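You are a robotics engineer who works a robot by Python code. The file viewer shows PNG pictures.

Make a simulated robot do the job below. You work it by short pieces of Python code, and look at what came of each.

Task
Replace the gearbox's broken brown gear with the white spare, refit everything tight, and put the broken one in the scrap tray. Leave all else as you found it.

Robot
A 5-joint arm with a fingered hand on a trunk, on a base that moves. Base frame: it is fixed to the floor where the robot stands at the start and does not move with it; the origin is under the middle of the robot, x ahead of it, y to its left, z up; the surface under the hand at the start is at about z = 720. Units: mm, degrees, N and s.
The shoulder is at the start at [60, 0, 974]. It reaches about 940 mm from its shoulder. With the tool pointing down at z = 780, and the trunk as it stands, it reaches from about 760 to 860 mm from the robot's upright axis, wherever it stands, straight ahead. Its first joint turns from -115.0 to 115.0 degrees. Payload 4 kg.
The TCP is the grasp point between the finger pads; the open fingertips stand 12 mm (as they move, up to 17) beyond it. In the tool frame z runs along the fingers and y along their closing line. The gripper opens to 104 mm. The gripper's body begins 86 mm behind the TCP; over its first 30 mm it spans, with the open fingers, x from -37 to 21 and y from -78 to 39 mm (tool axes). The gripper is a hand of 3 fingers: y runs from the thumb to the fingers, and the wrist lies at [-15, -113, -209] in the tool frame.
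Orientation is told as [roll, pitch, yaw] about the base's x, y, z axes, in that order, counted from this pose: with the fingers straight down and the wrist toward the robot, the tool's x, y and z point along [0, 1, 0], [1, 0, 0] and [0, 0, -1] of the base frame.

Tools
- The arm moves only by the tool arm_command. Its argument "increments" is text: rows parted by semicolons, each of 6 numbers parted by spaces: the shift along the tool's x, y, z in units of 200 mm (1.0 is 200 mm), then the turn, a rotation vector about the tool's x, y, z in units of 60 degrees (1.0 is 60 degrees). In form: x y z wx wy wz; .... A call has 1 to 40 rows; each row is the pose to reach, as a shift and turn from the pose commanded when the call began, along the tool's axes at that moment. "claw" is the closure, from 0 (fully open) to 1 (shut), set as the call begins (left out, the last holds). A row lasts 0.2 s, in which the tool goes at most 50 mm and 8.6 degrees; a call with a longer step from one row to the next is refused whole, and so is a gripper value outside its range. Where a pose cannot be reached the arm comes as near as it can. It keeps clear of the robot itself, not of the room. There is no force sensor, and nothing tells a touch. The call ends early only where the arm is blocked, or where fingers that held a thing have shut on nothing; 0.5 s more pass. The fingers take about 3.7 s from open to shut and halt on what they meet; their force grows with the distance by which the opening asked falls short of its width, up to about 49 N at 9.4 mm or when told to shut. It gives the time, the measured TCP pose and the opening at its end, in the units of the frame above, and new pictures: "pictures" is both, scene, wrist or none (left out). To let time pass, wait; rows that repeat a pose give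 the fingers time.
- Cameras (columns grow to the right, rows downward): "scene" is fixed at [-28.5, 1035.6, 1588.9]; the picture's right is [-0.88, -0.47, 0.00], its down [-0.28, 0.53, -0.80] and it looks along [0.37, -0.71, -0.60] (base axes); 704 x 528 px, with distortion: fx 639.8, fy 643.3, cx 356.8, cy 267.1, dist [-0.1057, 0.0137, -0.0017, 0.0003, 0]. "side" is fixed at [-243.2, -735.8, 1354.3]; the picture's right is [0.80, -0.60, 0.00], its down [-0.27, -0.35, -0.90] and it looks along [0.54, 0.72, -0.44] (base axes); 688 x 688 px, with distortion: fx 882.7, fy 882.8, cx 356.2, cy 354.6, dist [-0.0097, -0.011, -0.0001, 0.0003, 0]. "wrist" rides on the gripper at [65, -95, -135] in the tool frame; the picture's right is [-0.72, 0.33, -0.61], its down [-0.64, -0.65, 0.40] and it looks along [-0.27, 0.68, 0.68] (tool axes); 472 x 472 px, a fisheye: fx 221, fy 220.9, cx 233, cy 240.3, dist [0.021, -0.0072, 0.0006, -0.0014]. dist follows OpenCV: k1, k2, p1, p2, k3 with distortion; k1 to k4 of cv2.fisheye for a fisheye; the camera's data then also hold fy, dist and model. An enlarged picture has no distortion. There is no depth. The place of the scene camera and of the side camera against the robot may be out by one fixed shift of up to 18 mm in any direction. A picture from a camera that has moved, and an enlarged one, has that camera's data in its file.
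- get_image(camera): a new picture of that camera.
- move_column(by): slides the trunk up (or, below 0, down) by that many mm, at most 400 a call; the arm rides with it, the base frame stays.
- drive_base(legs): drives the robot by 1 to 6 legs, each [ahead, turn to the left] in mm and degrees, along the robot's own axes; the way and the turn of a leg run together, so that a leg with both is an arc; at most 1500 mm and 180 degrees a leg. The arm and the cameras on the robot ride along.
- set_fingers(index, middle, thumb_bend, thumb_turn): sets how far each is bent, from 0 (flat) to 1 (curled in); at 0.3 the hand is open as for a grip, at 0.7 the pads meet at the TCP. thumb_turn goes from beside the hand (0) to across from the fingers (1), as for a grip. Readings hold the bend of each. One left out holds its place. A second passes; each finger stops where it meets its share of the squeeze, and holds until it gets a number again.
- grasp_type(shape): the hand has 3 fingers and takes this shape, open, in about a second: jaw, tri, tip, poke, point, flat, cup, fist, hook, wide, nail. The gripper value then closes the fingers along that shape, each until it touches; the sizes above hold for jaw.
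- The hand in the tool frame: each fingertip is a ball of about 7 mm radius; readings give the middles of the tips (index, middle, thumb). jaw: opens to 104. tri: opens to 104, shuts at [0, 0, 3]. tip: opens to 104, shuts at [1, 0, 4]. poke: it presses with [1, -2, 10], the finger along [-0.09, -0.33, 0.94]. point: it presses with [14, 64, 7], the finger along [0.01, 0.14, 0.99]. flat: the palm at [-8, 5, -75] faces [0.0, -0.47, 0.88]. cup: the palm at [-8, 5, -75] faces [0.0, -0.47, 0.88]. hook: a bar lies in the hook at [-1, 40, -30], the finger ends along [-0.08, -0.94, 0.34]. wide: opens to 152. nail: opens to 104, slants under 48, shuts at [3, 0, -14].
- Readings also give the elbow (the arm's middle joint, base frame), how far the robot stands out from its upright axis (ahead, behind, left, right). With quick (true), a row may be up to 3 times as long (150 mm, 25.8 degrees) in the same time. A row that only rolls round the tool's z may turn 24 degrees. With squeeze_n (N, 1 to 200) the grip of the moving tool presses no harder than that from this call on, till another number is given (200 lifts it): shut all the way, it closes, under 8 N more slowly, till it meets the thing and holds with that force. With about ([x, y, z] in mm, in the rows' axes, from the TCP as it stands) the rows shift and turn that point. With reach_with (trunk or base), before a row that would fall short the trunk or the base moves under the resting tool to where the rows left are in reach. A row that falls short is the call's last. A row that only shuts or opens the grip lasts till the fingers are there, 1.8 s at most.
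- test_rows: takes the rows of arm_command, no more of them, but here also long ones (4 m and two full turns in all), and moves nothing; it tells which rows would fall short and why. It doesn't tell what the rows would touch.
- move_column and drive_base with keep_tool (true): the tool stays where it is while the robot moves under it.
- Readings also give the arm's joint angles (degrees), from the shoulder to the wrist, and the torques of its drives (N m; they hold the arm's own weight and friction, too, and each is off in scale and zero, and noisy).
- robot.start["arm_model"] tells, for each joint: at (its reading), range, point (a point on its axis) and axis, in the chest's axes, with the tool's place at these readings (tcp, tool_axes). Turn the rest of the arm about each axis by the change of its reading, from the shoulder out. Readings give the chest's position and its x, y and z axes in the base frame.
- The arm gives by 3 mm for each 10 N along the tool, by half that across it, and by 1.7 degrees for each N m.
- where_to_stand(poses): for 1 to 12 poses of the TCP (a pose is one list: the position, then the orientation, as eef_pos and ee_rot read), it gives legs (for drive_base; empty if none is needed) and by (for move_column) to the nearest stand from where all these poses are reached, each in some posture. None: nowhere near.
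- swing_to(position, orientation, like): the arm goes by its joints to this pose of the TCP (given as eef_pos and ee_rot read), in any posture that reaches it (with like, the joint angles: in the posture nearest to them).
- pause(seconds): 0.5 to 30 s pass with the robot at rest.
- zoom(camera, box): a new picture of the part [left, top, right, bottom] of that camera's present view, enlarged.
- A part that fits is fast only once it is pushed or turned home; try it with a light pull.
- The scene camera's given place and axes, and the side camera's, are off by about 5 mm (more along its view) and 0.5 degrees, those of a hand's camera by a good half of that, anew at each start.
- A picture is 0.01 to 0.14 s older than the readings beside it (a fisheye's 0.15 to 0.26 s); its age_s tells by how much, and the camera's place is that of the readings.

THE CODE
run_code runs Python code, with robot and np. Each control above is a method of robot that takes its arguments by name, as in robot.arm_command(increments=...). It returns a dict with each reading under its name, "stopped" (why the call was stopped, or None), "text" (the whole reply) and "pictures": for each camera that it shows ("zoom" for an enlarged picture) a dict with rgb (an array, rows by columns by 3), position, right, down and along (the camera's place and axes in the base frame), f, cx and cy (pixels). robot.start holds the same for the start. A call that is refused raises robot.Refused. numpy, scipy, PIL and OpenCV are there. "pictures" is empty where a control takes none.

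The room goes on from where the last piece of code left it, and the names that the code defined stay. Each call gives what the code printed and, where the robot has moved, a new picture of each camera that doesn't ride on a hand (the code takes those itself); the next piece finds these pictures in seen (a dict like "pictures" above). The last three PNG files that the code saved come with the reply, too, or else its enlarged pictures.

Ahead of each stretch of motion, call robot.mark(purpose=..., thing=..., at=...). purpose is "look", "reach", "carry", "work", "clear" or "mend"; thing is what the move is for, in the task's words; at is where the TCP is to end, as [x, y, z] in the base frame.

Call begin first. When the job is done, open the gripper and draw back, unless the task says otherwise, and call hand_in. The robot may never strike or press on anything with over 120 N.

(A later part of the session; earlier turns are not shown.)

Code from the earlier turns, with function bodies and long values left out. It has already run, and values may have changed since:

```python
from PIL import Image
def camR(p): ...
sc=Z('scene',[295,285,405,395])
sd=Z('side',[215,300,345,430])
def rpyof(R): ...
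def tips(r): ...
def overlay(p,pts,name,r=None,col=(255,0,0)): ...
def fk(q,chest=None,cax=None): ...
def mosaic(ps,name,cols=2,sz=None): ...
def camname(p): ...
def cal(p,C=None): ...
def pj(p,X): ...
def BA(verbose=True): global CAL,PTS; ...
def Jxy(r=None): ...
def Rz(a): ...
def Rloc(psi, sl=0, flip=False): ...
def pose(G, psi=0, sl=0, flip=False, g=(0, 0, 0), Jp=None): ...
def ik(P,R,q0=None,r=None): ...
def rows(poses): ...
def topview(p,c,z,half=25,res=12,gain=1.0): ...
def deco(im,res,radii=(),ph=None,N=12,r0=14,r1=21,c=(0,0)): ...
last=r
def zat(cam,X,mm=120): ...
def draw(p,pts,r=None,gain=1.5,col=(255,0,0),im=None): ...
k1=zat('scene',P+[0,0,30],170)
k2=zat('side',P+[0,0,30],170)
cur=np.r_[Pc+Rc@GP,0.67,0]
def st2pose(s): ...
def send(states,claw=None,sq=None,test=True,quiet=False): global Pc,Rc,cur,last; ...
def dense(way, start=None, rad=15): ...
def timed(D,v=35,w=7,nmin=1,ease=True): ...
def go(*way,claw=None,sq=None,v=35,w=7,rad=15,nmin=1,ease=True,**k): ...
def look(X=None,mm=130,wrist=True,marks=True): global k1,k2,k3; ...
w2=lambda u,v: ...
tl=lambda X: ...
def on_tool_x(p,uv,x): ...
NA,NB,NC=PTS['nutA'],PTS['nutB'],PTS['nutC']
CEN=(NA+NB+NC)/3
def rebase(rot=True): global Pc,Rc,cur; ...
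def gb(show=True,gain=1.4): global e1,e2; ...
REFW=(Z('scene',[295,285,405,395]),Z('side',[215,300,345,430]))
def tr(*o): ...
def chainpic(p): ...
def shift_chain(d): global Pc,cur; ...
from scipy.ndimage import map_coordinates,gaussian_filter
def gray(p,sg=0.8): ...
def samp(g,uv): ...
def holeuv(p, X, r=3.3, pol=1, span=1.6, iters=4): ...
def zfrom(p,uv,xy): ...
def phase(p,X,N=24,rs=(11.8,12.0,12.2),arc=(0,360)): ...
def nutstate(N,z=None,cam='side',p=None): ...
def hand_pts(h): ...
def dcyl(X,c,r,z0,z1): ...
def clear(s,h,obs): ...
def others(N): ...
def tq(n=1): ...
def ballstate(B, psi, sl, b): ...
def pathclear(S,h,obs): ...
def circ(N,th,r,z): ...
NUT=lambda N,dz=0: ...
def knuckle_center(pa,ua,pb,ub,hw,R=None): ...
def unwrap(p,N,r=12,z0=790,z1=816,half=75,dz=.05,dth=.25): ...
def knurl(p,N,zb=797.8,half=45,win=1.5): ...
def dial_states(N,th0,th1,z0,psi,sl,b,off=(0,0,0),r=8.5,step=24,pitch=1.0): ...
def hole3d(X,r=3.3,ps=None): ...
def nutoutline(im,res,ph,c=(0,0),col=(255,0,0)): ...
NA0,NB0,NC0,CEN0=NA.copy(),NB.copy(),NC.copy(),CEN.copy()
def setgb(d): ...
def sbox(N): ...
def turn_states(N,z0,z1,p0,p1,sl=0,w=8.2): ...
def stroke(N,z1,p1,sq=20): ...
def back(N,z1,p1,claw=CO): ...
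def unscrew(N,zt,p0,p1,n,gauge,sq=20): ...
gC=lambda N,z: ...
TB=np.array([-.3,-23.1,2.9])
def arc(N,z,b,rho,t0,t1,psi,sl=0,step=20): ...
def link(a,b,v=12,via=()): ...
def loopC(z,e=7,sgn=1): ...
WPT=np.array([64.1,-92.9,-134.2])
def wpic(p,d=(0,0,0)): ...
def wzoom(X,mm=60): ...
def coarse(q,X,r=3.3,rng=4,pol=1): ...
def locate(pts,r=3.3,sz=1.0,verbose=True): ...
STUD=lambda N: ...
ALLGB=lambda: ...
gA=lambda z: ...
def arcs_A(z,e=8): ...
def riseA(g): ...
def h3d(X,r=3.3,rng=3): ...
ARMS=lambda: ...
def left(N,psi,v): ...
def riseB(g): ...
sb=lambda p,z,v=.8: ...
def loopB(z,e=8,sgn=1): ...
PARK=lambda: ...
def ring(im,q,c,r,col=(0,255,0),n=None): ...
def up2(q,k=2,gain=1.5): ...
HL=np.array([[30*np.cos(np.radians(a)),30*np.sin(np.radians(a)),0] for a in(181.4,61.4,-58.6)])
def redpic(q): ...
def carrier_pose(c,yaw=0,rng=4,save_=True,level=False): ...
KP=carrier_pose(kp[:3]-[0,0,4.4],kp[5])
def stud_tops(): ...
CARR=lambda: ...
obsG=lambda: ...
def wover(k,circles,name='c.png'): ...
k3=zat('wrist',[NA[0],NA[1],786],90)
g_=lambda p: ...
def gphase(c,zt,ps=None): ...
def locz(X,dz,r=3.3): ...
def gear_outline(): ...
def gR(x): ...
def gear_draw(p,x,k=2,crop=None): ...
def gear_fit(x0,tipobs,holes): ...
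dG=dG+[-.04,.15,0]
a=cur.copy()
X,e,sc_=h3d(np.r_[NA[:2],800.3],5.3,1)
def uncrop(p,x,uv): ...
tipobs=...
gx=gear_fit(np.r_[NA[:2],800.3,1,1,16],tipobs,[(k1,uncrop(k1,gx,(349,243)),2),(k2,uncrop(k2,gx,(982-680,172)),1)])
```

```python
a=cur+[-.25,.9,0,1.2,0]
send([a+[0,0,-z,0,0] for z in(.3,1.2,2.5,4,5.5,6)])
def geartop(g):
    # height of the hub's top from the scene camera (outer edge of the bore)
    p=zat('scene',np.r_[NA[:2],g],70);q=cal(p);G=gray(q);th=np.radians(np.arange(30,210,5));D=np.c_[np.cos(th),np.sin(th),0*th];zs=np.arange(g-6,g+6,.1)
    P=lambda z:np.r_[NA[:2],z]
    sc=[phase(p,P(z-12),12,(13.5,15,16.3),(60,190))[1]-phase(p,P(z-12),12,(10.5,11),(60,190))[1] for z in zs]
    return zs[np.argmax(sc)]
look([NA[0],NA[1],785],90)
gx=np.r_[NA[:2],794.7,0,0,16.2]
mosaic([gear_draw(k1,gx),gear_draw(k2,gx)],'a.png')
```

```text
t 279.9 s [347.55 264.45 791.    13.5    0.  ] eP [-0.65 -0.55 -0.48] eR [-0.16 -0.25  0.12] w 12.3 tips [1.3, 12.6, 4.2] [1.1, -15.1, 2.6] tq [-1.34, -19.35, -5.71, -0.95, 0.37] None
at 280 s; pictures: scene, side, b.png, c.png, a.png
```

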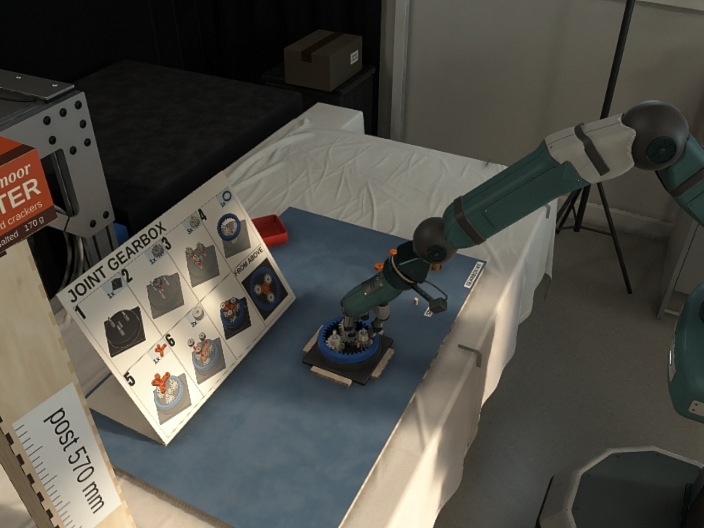

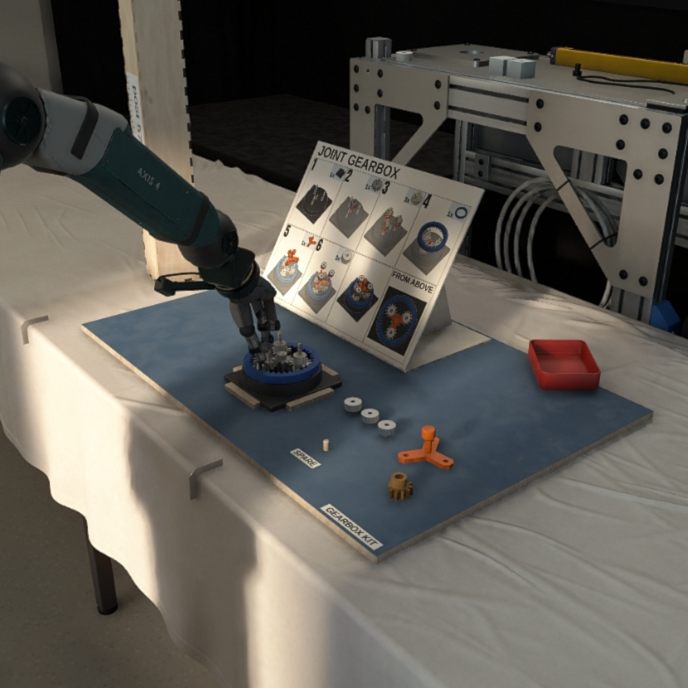

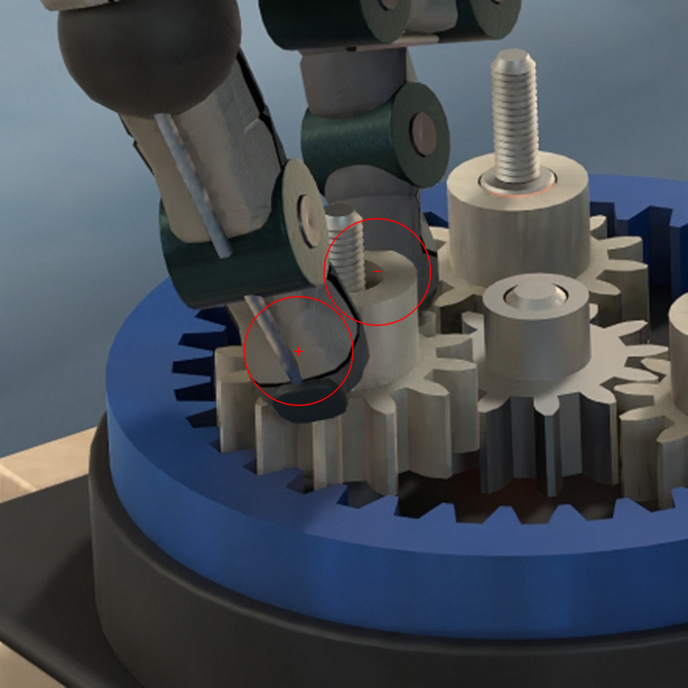

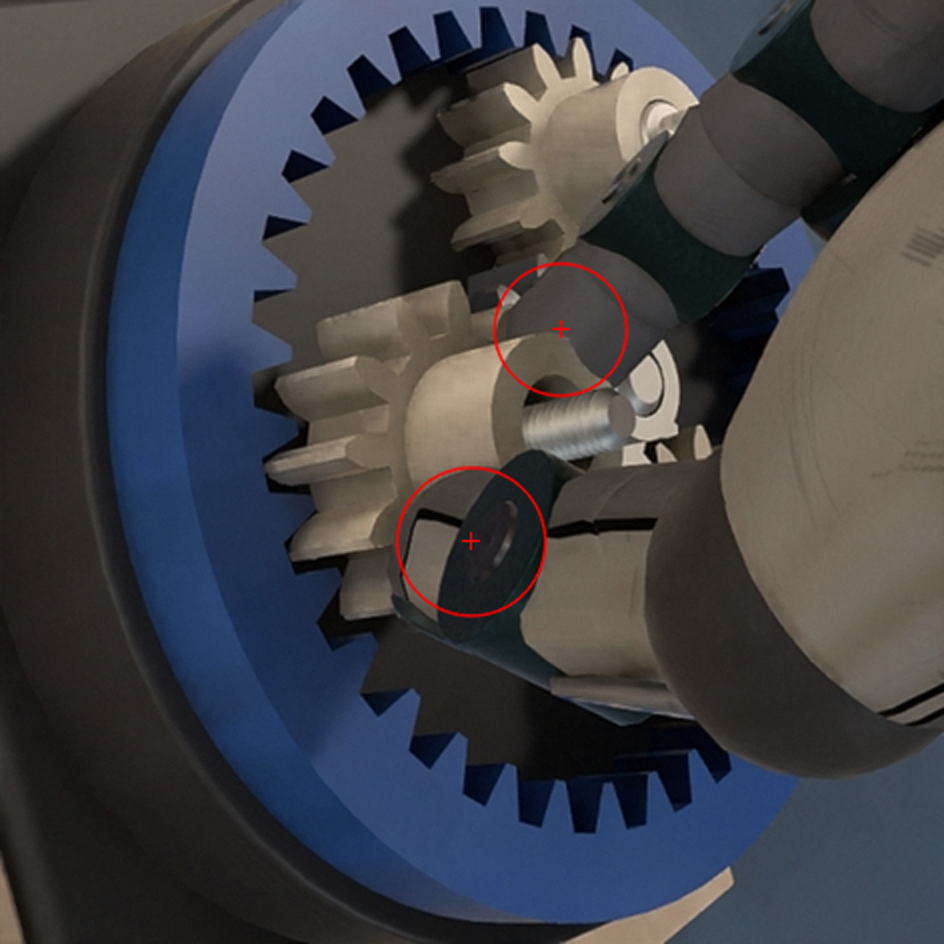

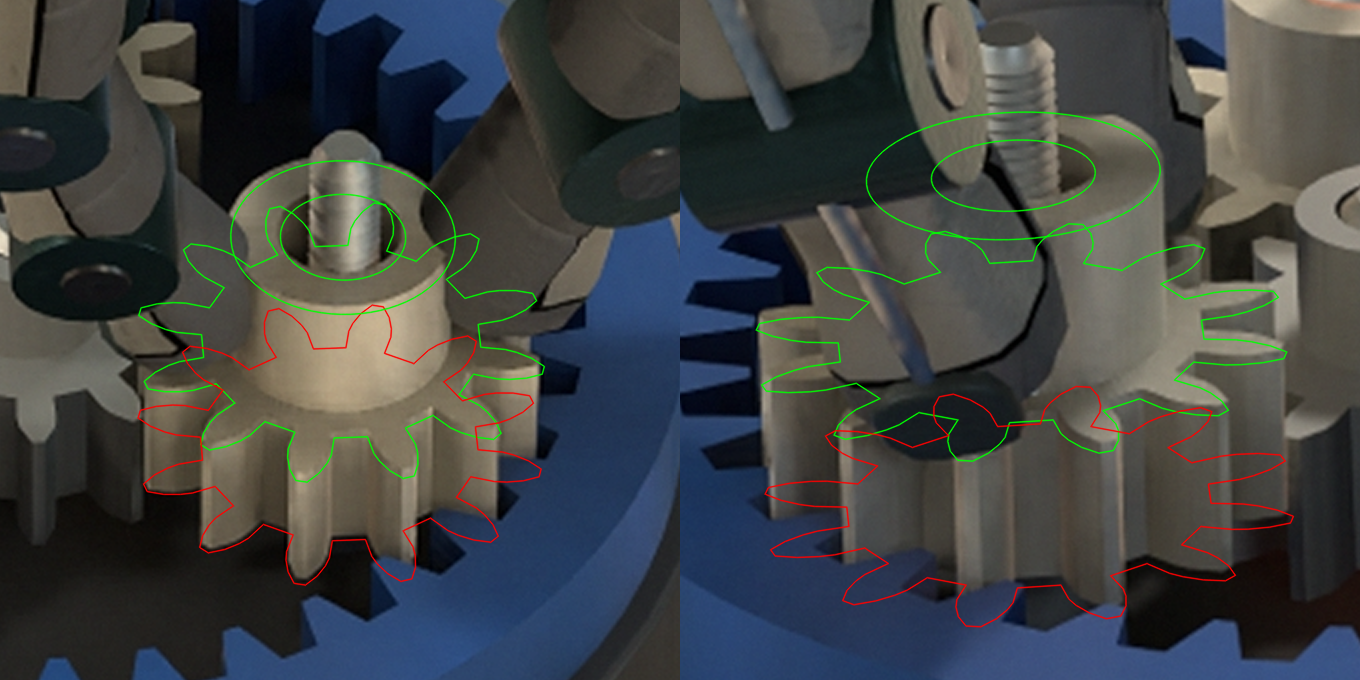

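```python
a=cur+[-.1,-.3,0,0,0]
send([a+[0,0,-z,0,0] for z in(2,4.5,7,8.7,9.7,10)])
robot.mark(purpose='clear',thing='white spare gear',at=[346,265,830])
s=cur.copy()
send([s]+[s+[0,0,z,0,0] for z in(4,14,28,40)],claw=.75)
o1=zat('scene',np.r_[CEN[:2],780],115);o2=zat('side',np.r_[CEN[:2],780],115)
gx=np.r_[NA[:2],786.4,0,0,16.2]
print('A',gphase(NA,774.4,[o1,o2]),'sun',gphase(CEN,774.4,[o1,o2]))
k1=zat('scene',[NA[0],NA[1],780],90);k2=zat('side',[NA[0],NA[1],780],90)
mosaic([gear_draw(k1,gx),gear_draw(k2,gx)],'a.png');Image.fromarray(draw(o1,[])).save('b.png');Image.fromarray(draw(o2,[])).save('c.png')
```

```text
t 281.2 s [347.45 264.15 781.    13.5    0.  ] eP [ 0.25 -0.95  1.42] eR [-0.24 -0.31  0.14] w 12.4 tips [1.3, 12.6, 4.2] [1.1, -15.1, 2.6] tq [0.0, -18.03, -4.9, -0.52, 0.33] None
t 283.2 s [347.45 264.15 821.    13.5    0.  ] eP [-0.85  0.95  0.92] eR [-0.1  -0.33  0.14] w 25.6 tips [-0.1, 20.3, 3.6] [-0.2, -20.5, 3.2] tq [-0.39, -19.06, -6.05, -0.68, 0.27] None
A [array([21.4, 11.7]), array([20.1, 10.2])] sun [array([21.8,  8.5]), array([21.3,  9.9])]
at 283 s; pictures: scene, side, a.png, b.png, c.png
```

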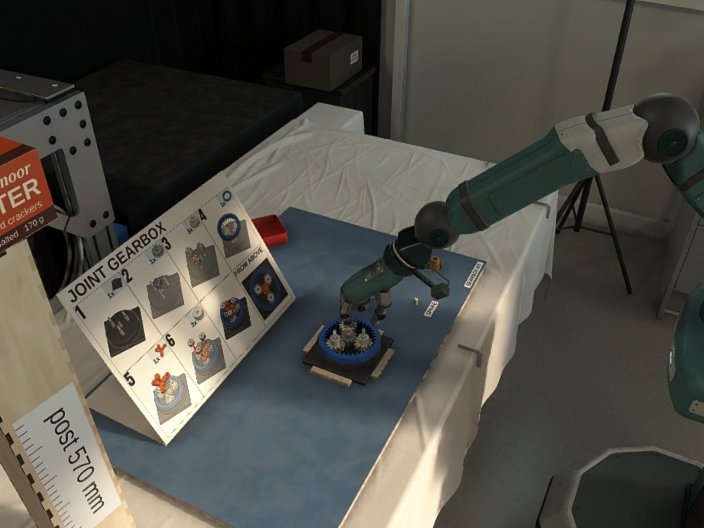

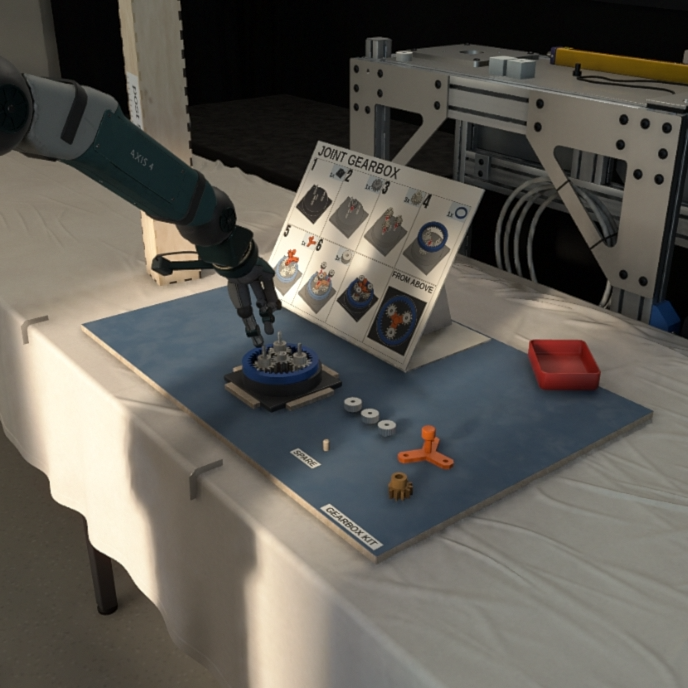

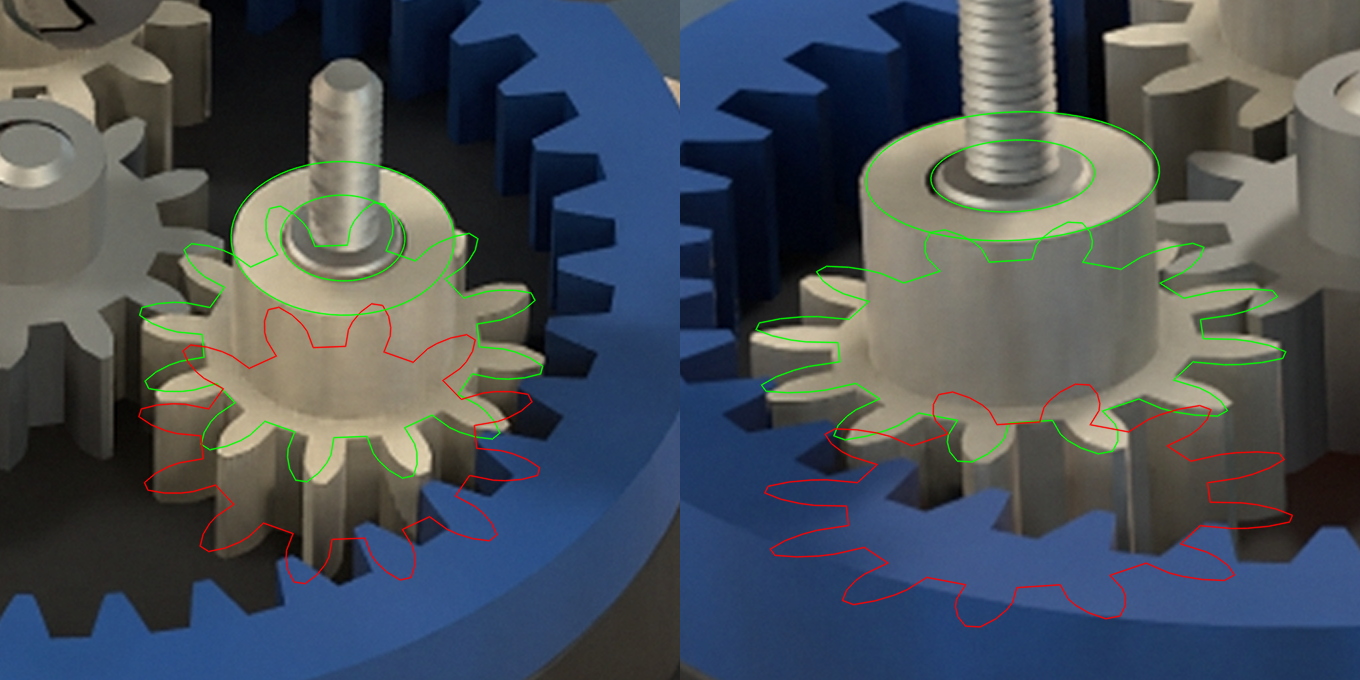

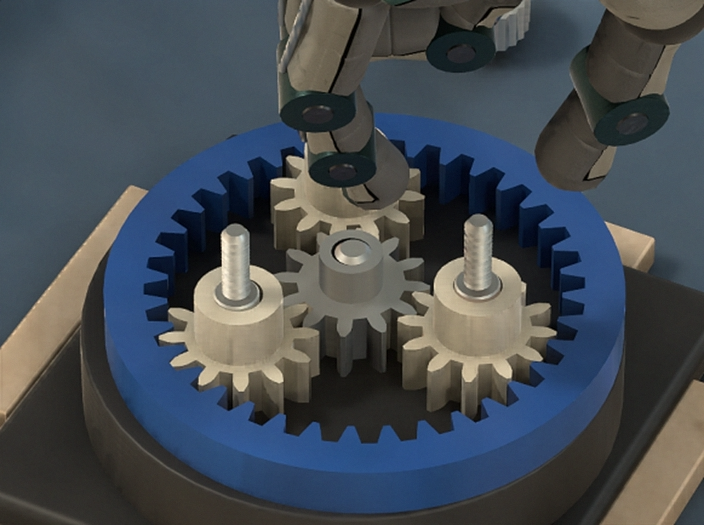

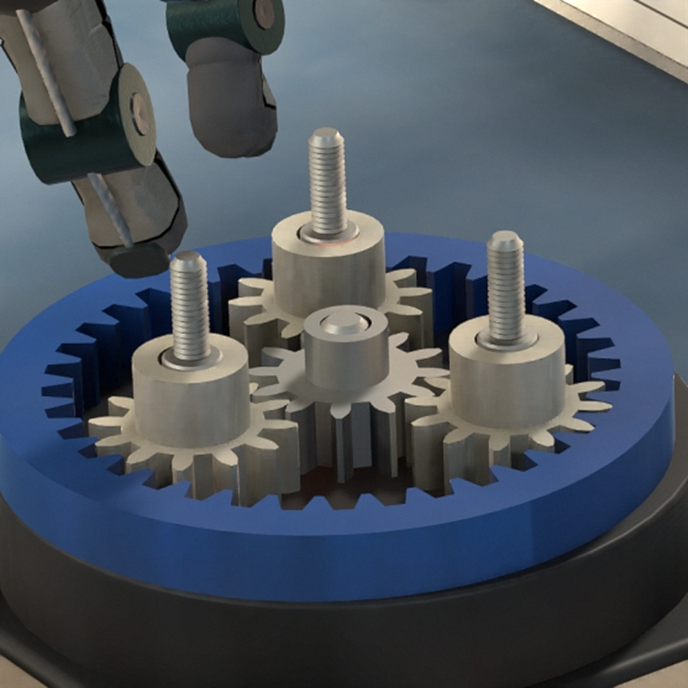

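```python
def bluepic(p):
    q=dict(cal(p));a=q['rgb'].astype(float);b=np.clip((a[...,2]-a[...,0])*2+40,0,255);q['rgb']=np.repeat(b[...,None],3,2).astype(np.uint8);return q
def ringpose(ps=None,c0=None,z=774.4,show=True):
    ps=ps or [zat('scene',np.r_[CEN[:2],775],130),zat('side',np.r_[CEN[:2],775],130)];c0=CEN if c0 is None else c0;out=[]
    for p in ps:
        q=cal(p);g=gray(bluepic(p),.7);th=np.radians(np.arange(0,360,.5));D=np.c_[np.cos(th),np.sin(th),0*th]
        def amp(x):
            I=np.mean([samp(g,pj(q,np.r_[c0[:2]+x,z]+r*D)) for r in(44,45,46,47)],0);I=I-gaussian_filter(I,20,mode='wrap')
            return (np.clip(I,-20,20)*np.exp(36j*th)).mean()
        G=[(abs(amp(np.array([a,b]))),a,b) for a in np.arange(-4,4.1,.25) for b in np.arange(-4,4.1,.25)];_,a,b=max(G)
        G=[(abs(amp(np.array([a+u,b+v]))),a+u,b+v) for u in np.arange(-.25,.26,.05) for v in np.arange(-.25,.26,.05)];m,a,b=max(G)
        out.append([a,b,np.degrees(np.angle(amp(np.array([a,b]))))/36%10,m])
    out=np.array(out);print('ring',out)
    if show: mosaic([deco(topview(p,c0,z,62,6,1.7),6,[42.7,48.2,56.8],c=out[:,:2].mean(0)) for p in ps],'a.png')
    return out[:,:2].mean(0)
ringpose([sc,sd] if isinstance(sc,dict) else REFW,CEN0,show=False)
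dR=ringpose()
```

```text
ring [[ 0.25  0.15  1.56  9.29]
 [-0.4   0.35  1.9   7.43]]
ring [[-2.8  -0.1   4.33 10.99]
 [-3.   -0.5   4.34  9.16]]
at 283 s; pictures: a.png
```

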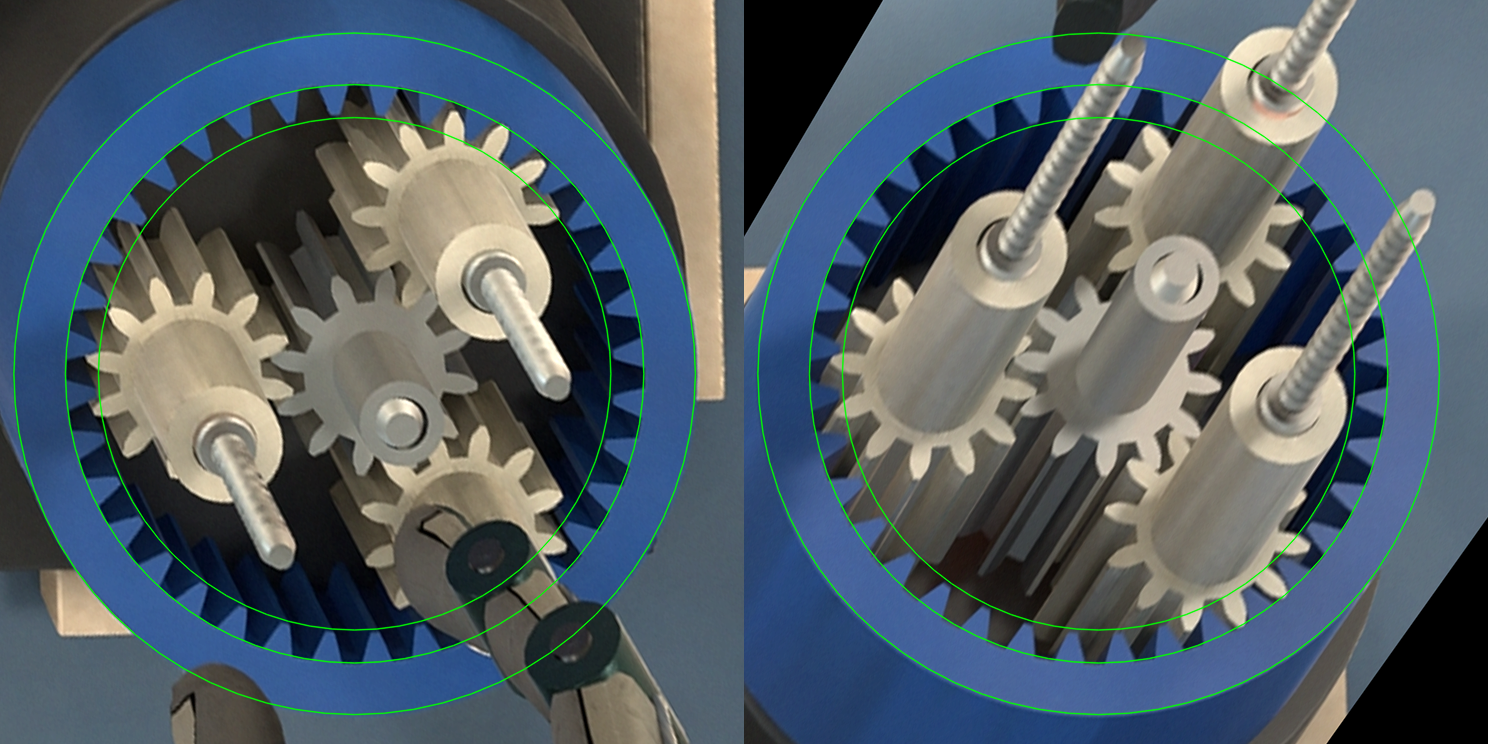

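```python
HR=28;CR=1-(2*HR-14.6)/104;TBR=TB+[0,-(HR-22.5),0]
u=-dR/np.linalg.norm(dR);RC=CEN[:2]+dR
tb=lambda gap,z:ballstate(np.r_[RC-u*(56.8+7.6+gap),z],12,22,TBR)
obsR=obsG()+STUD(NA)+[(NA,9.5,774,786.5),(CEN,60,732,762.4),(CEN,95,720,741)]
S=list(timed(dense([tb(4,812),tb(5,771),tb(1,770)],rad=6),16,7))+[tb(-.5,770),tb(-1.7,770),tb(-2.3,770),tb(-2.3,770)]
pc=pathclear(S,HR,obsR);print(pc,pathclear(S,HR,[(np.r_[RC,0],56.8,762.4,774.4)]),ik(*st2pose(S[-1])),st2pose(S[-1])[0]+st2pose(S[-1])[1]@WPT);assert pc.min()>.5
robot.mark(purpose='mend',thing='blue ring gear',at=list(st2pose(S[-1])[0]))
send(S,claw=CR)
look([320,262,775],110,wrist=False);dR2=ringpose()
```

```text
[21.3 23.3 25.1 26.7 17.8 14.4  7.2  3.   2.   1.3  1.   1. ] [38.3 36.2 33.5 30.  15.8  5.9  3.6  0.2 -1.3 -2.5 -3.1 -3.1] (array([-24.2 ,  39.7 ,   0.  , 108.04,   0.  , -28.  , -13.96]), np.float64(0.008030747880804203)) [171.46 271.92 856.24]
t 285.7 s [332.62 273.96 780.09  12.    22.  ] eP [-0.2   0.57  0.53] eR [-0.32 -0.24  0.16] w 38.1 tips [-1.2, 28.8, 4.4] [0.4, -29.5, 3.0] tq [0.1, -18.2, -5.08, -1.05, 0.33] None
ring [[-1.5  -0.05  4.73  8.17]
 [-1.95 -0.65  4.37  8.52]]
at 286 s; pictures: scene, side, b.png, a.png
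```

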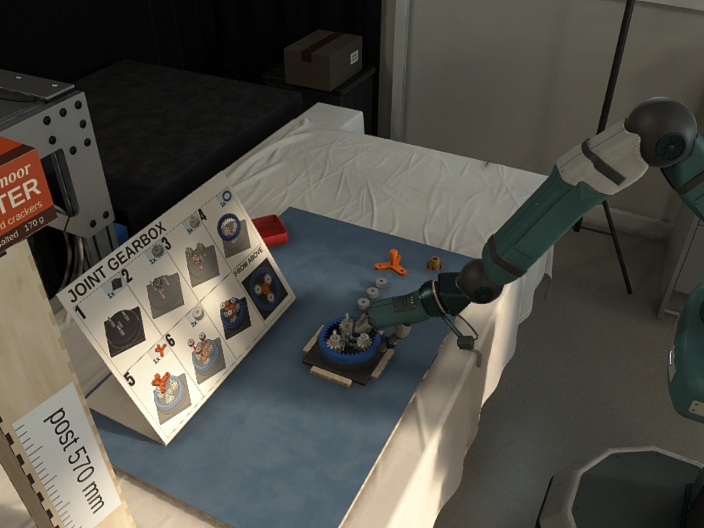

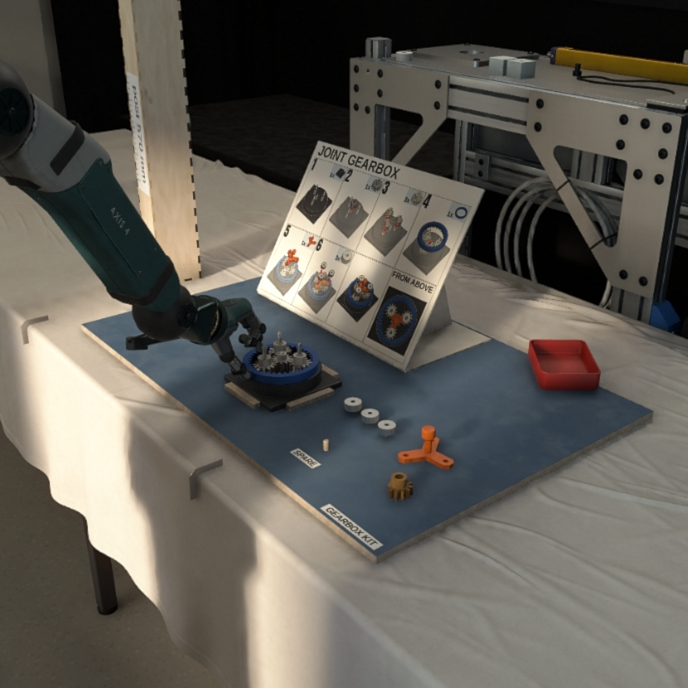

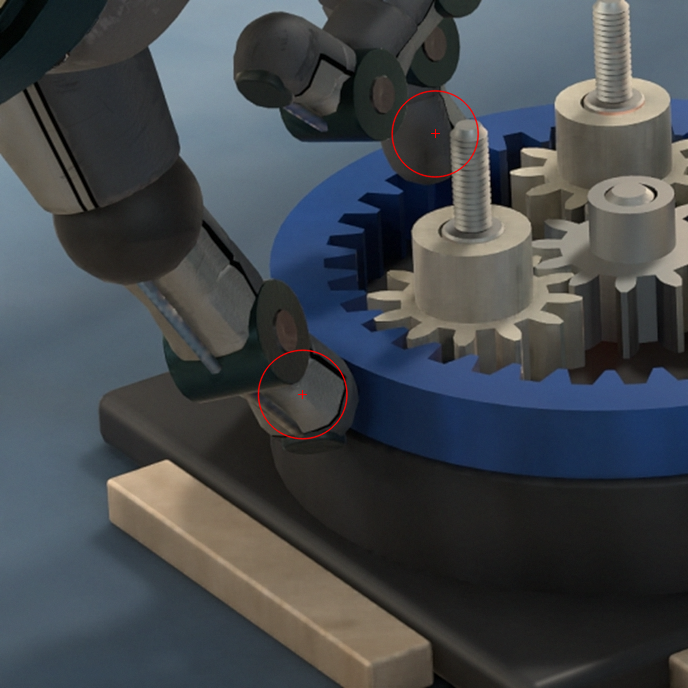

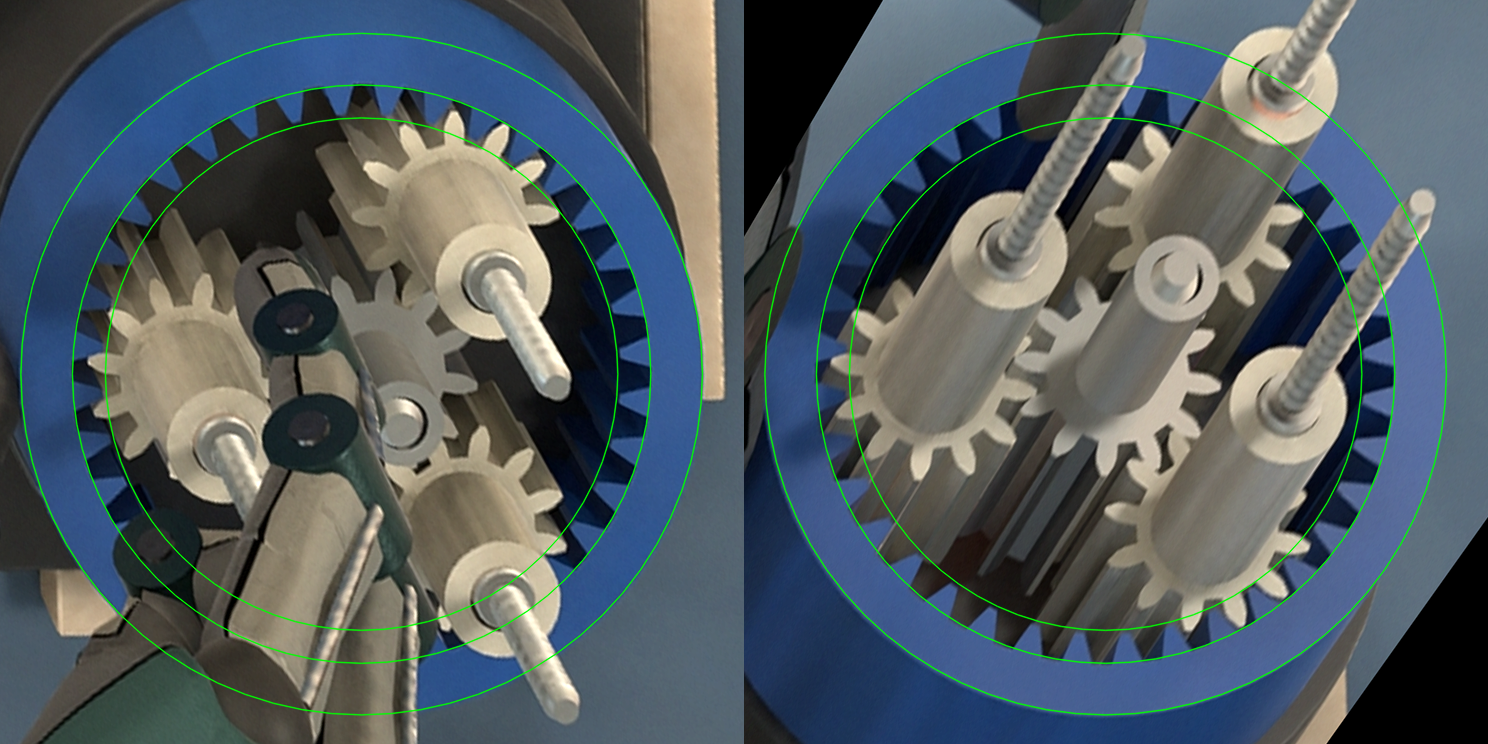

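```python
a=cur.copy()
send([a+[.9,.2,.2,0,0],a+[1.7,.4,.4,0,0],a+[1.7,.4,.4,0,0]])
dR2=ringpose()
```

```text
t 286.5 s [334.32 274.36 780.49  12.    22.  ] eP [ 0.1  -0.13 -0.57] eR [-0.26 -0.32  0.09] w 42.1 tips [-1.2, 28.8, 4.4] [0.5, -29.4, 1.9] tq [0.19, -17.87, -5.15, -1.03, 0.3] None
ring [[ 0.2  -0.    4.89  8.44]
 [-0.1  -0.55  4.64  8.49]]
at 287 s; pictures: scene, side, a.png
```

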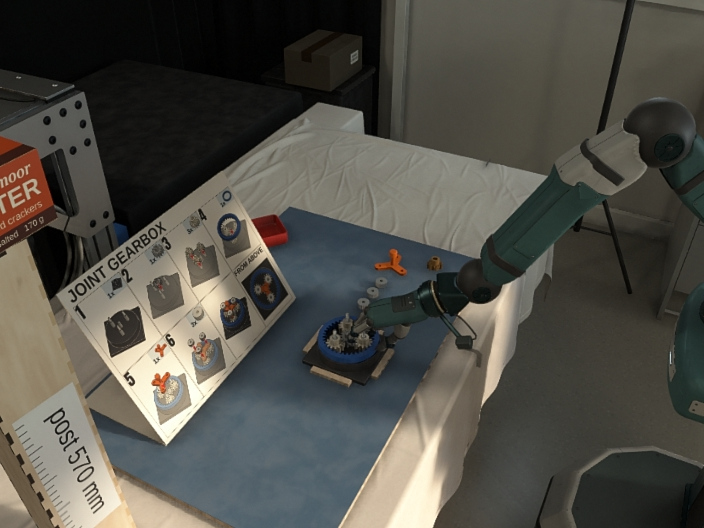

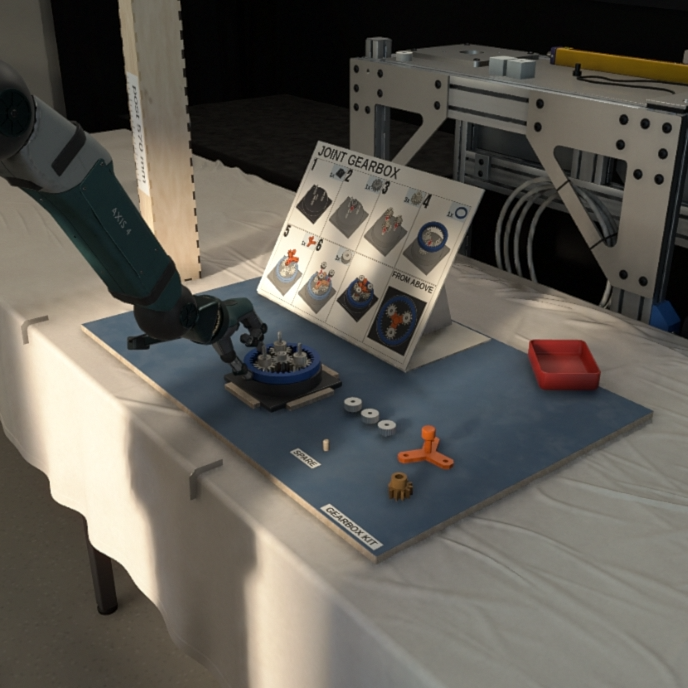

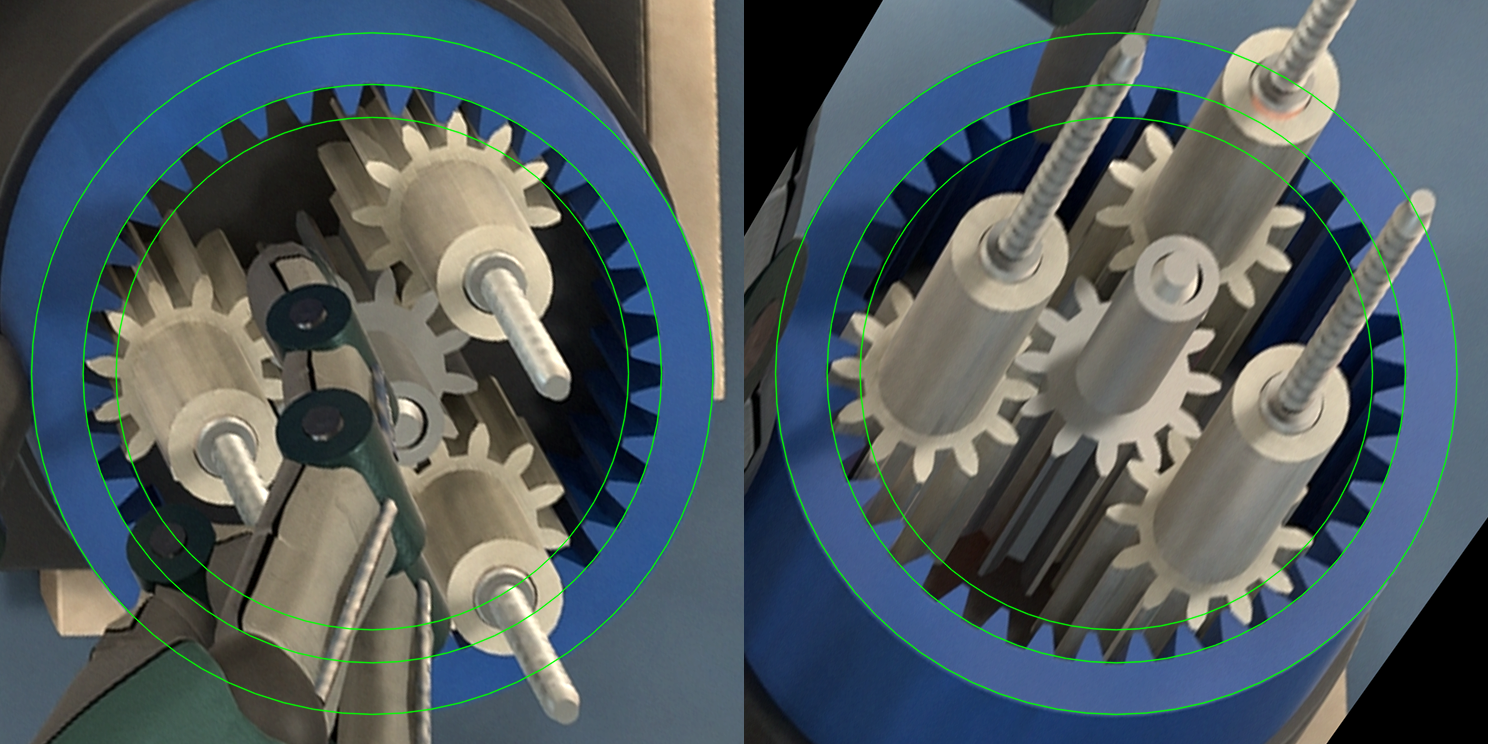

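```python
a=cur.copy()
robot.mark(purpose='clear',thing='blue ring gear',at=[326,274,830])
S=[a+[-3,0,0,0,0],a+[-7,0,2,0,0],a+[-8,0,12,0,0],a+[-8,0,28,0,-1],a+[-8,0,46,-1,-4]];print(pathclear(S,HR,obsR))
send(S)
robot.mark(purpose='reach',thing='orange carrier',at=[418.5,-19,771])
S=list(timed(dense([[335,235,848,8,12],[KP[0]-3,KP[1]+15,812,0,0],[KP[0]+1.5,KP[1],790,0,0],[KP[0]+1.5,KP[1],769,0,0]],rad=14),35,8))
pc=pathclear(S,23,obsR+PARK()+CARR());print(pc);assert pc.min()>2
send(S+[S[-1]],claw=.73)
dR2=ringpose(show=False)
look([KP[0],KP[1],762],100)
q=wover(k3,[(np.r_[KP[:2],772.8],9),(np.r_[KP[:2],762.6],9)]+[(KP[:3]+Rz(-23.9)@h,3.5) for h in HL])
d=locate([np.r_[416.94,-19.05,738.5]+Rz(-23.9)@h for h in HL],3.5,sz=2)
```

```text
[ 2.   6.1 14.8 20.2 31.4]
t 288.0 s [326.32 274.36 826.49  11.    18.  ] eP [-2.03 -1.3  -0.38] eR [-0.29 -0.21  0.2 ] w 39.8 tips [-1.2, 28.8, 4.4] [-0.2, -29.6, 2.5] tq [0.2, -17.77, -5.16, -1.03, 0.41] None
[28.3 36.  47.5 53.8 74.4 80.  74.6 69.5 58.  37.2 18.5  5.6  4.8]
t 291.3 s [418.47 -18.9  769.     0.     0.  ] eP [-0.49 -1.85  0.5 ] eR [-0.41 -0.28  0.2 ] w 28.2 tips [1.1, 21.3, 4.2] [0.0, -21.3, 3.2] tq [0.2, -21.04, -6.11, -0.87, 0.22] None
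ring [[ 0.1  -0.1   4.76 11.02]
 [-0.05 -0.4   4.76  9.59]]
  hole [389.22  -7.57 738.5 ] score 0.30 r 3.47 e 0.02 [0.55 0.78 0.  ]
  hole [440.74  -0.79 738.5 ] score 0.30 r 3.48 e 0.03 [0.36 0.7  0.  ]
  hole [420.86 -48.79 738.5 ] score 0.09 r 3.40 e 0.10 [-0.77 -4.19  0.  ]
hand offset [-0.74 -0.56  0.53 -0.   -0.04  0.08] res 0.37
at 291 s; pictures: scene, side, a.png, b.png, c.png
```

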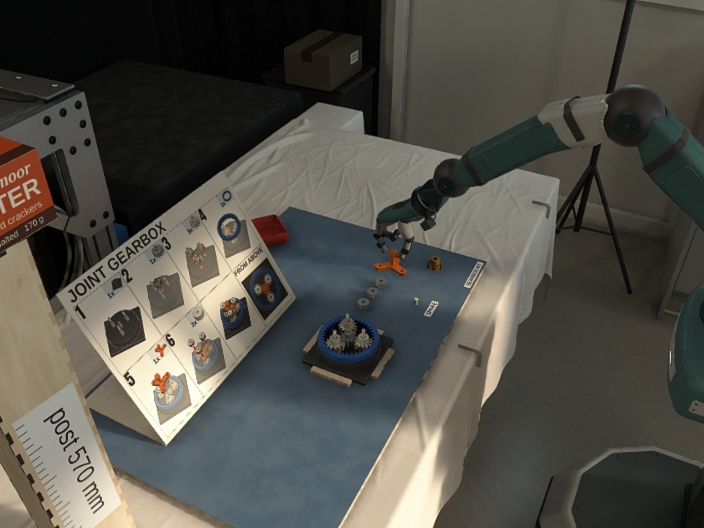

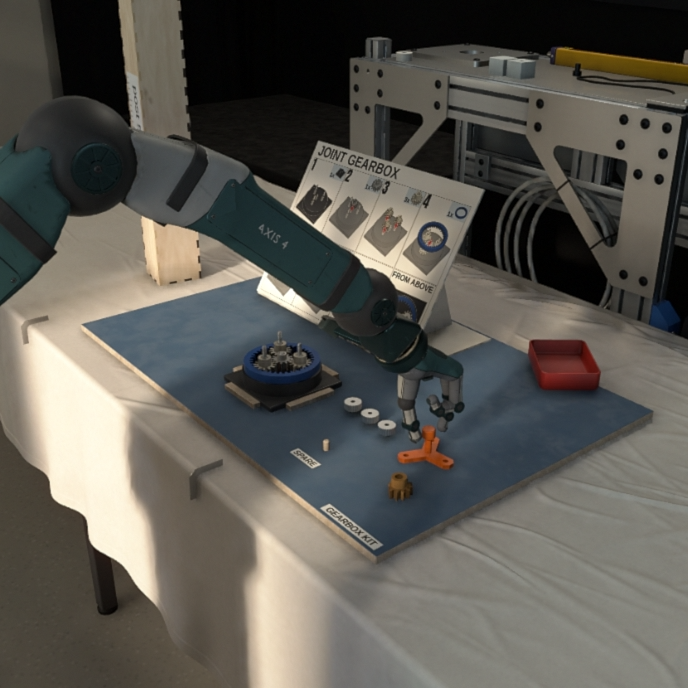

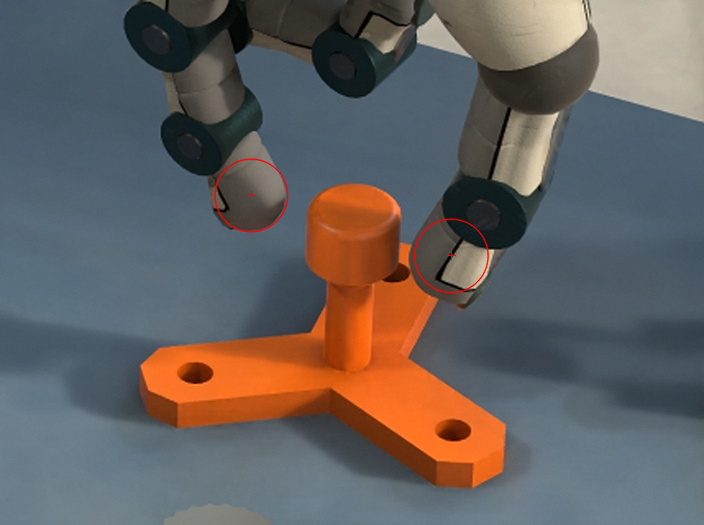

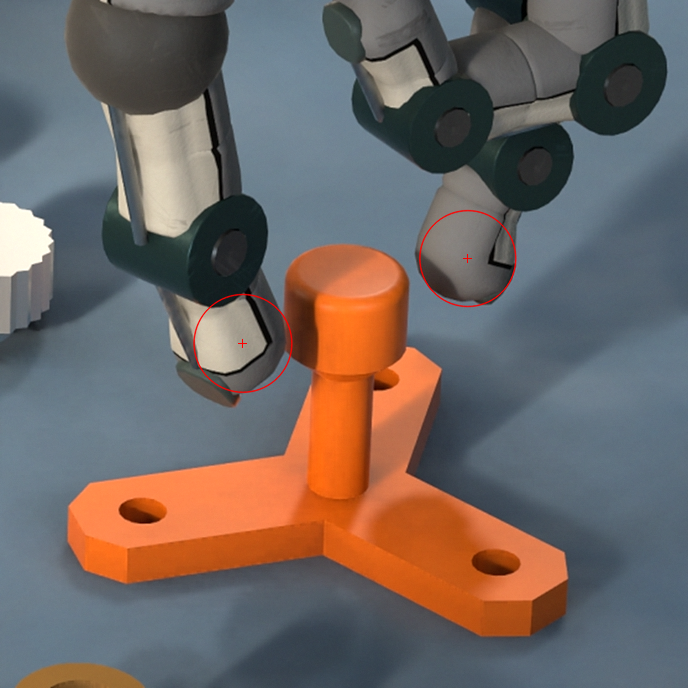

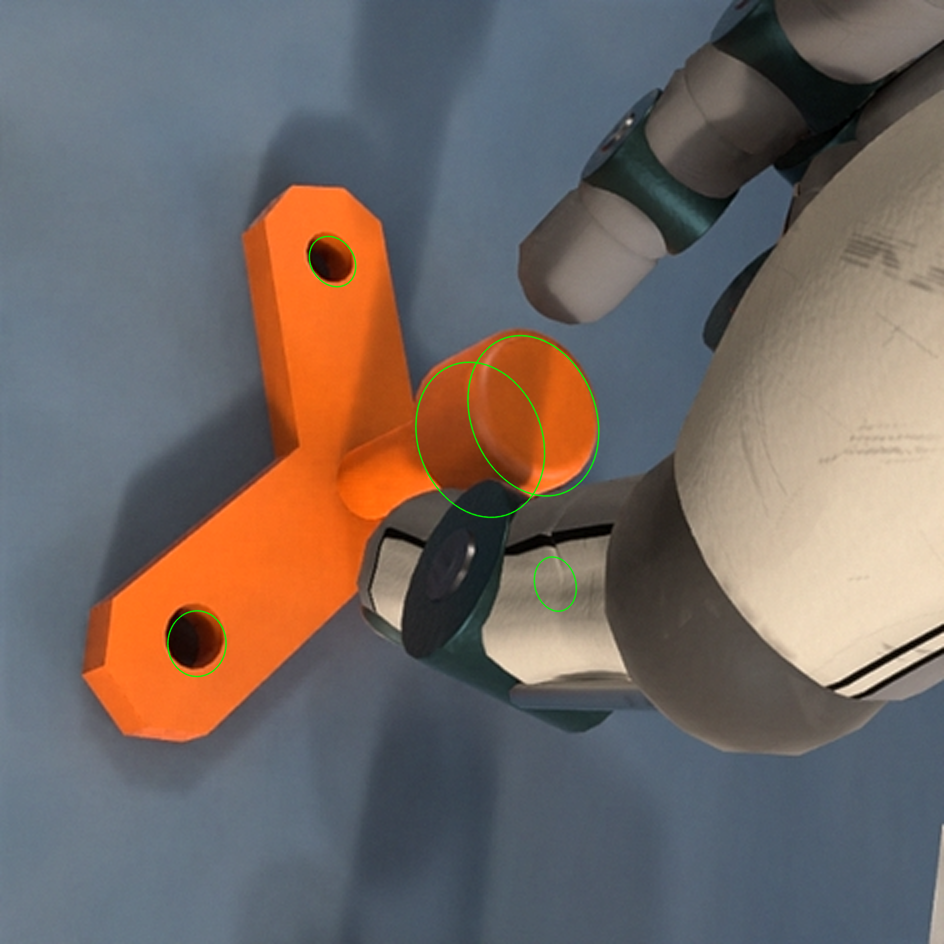

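```python
print(cur, last.keys())
print(HL)
look(np.array([416.94,-19.05,755]),120)
```

```text
[418.47 -18.9  769.     0.     0.  ] dict_keys(['stopped', 'text', 'clock', 'eef_pos', 'ee_rot', 'grip_width', 'shape', 'bend', 'fingertips', 'joint angles', 'joint torques', 'elbow', "joints allow a turn about the tool's z of", 'trunk travel left (down, up)', 'robot x, y, heading', 'stands out', 'chest position', 'chest axes', 'pictures'])
[[-29.99  -0.73   0.  ]
 [ 14.36  26.34   0.  ]
 [ 15.63 -25.61   0.  ]]
at 291 s; pictures: a.png, b.png, c.png
```

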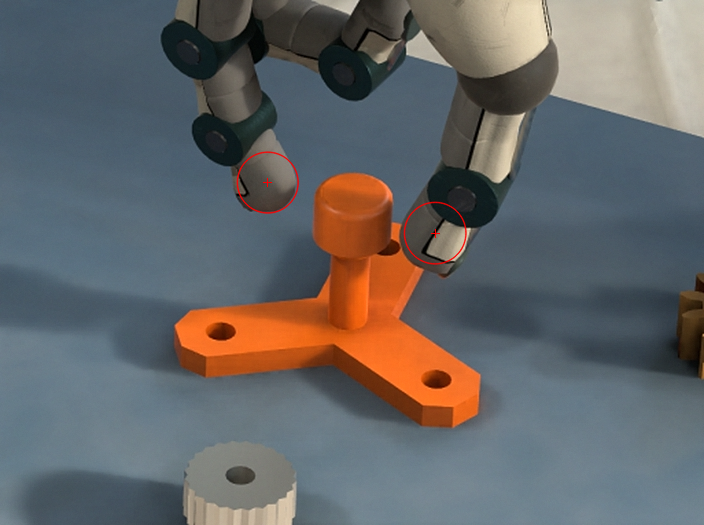

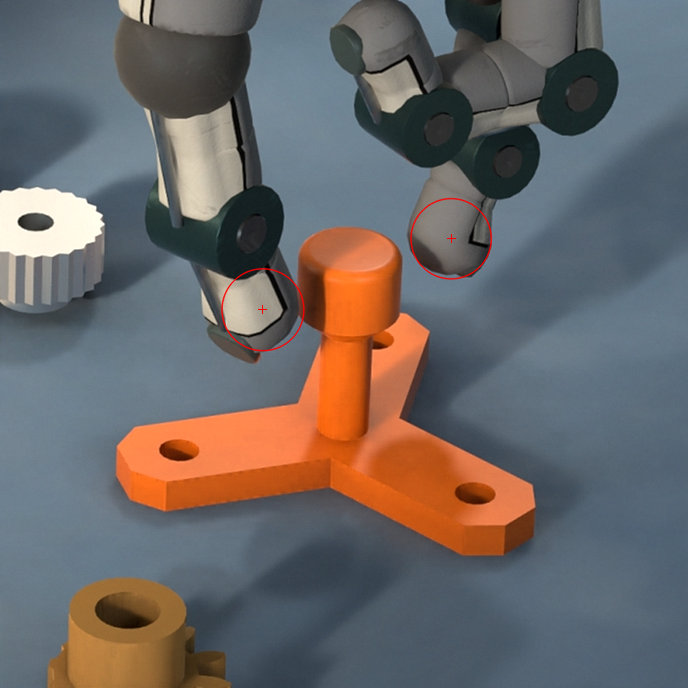

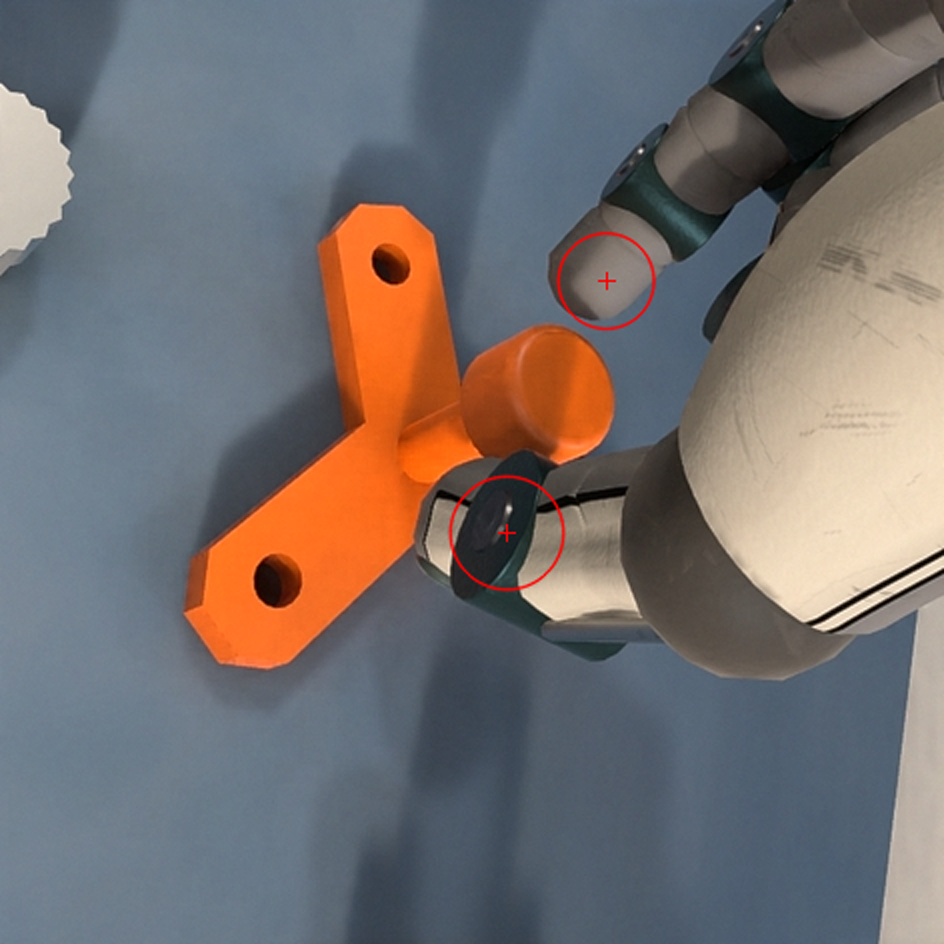

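```python
p1=zat('scene',[420,130,760],520);p2=zat('side',[420,130,760],520);p3=zat('scene',CEN-[0,0,25],150)
Image.fromarray(p1['rgb']).save('a.png');Image.fromarray(p2['rgb']).save('b.png');Image.fromarray(p3['rgb']).save('c.png')
print(carrier_pose(KP[:3],KP[5],save_=False,level=True))
```

```text
carrier [416.97 -19.04 738.52   0.    -0.   -23.8 ] n 5 res 0.8
[416.97 -19.04 738.52   0.    -0.   -23.8 ]
at 291 s; pictures: a.png, b.png, c.png
```

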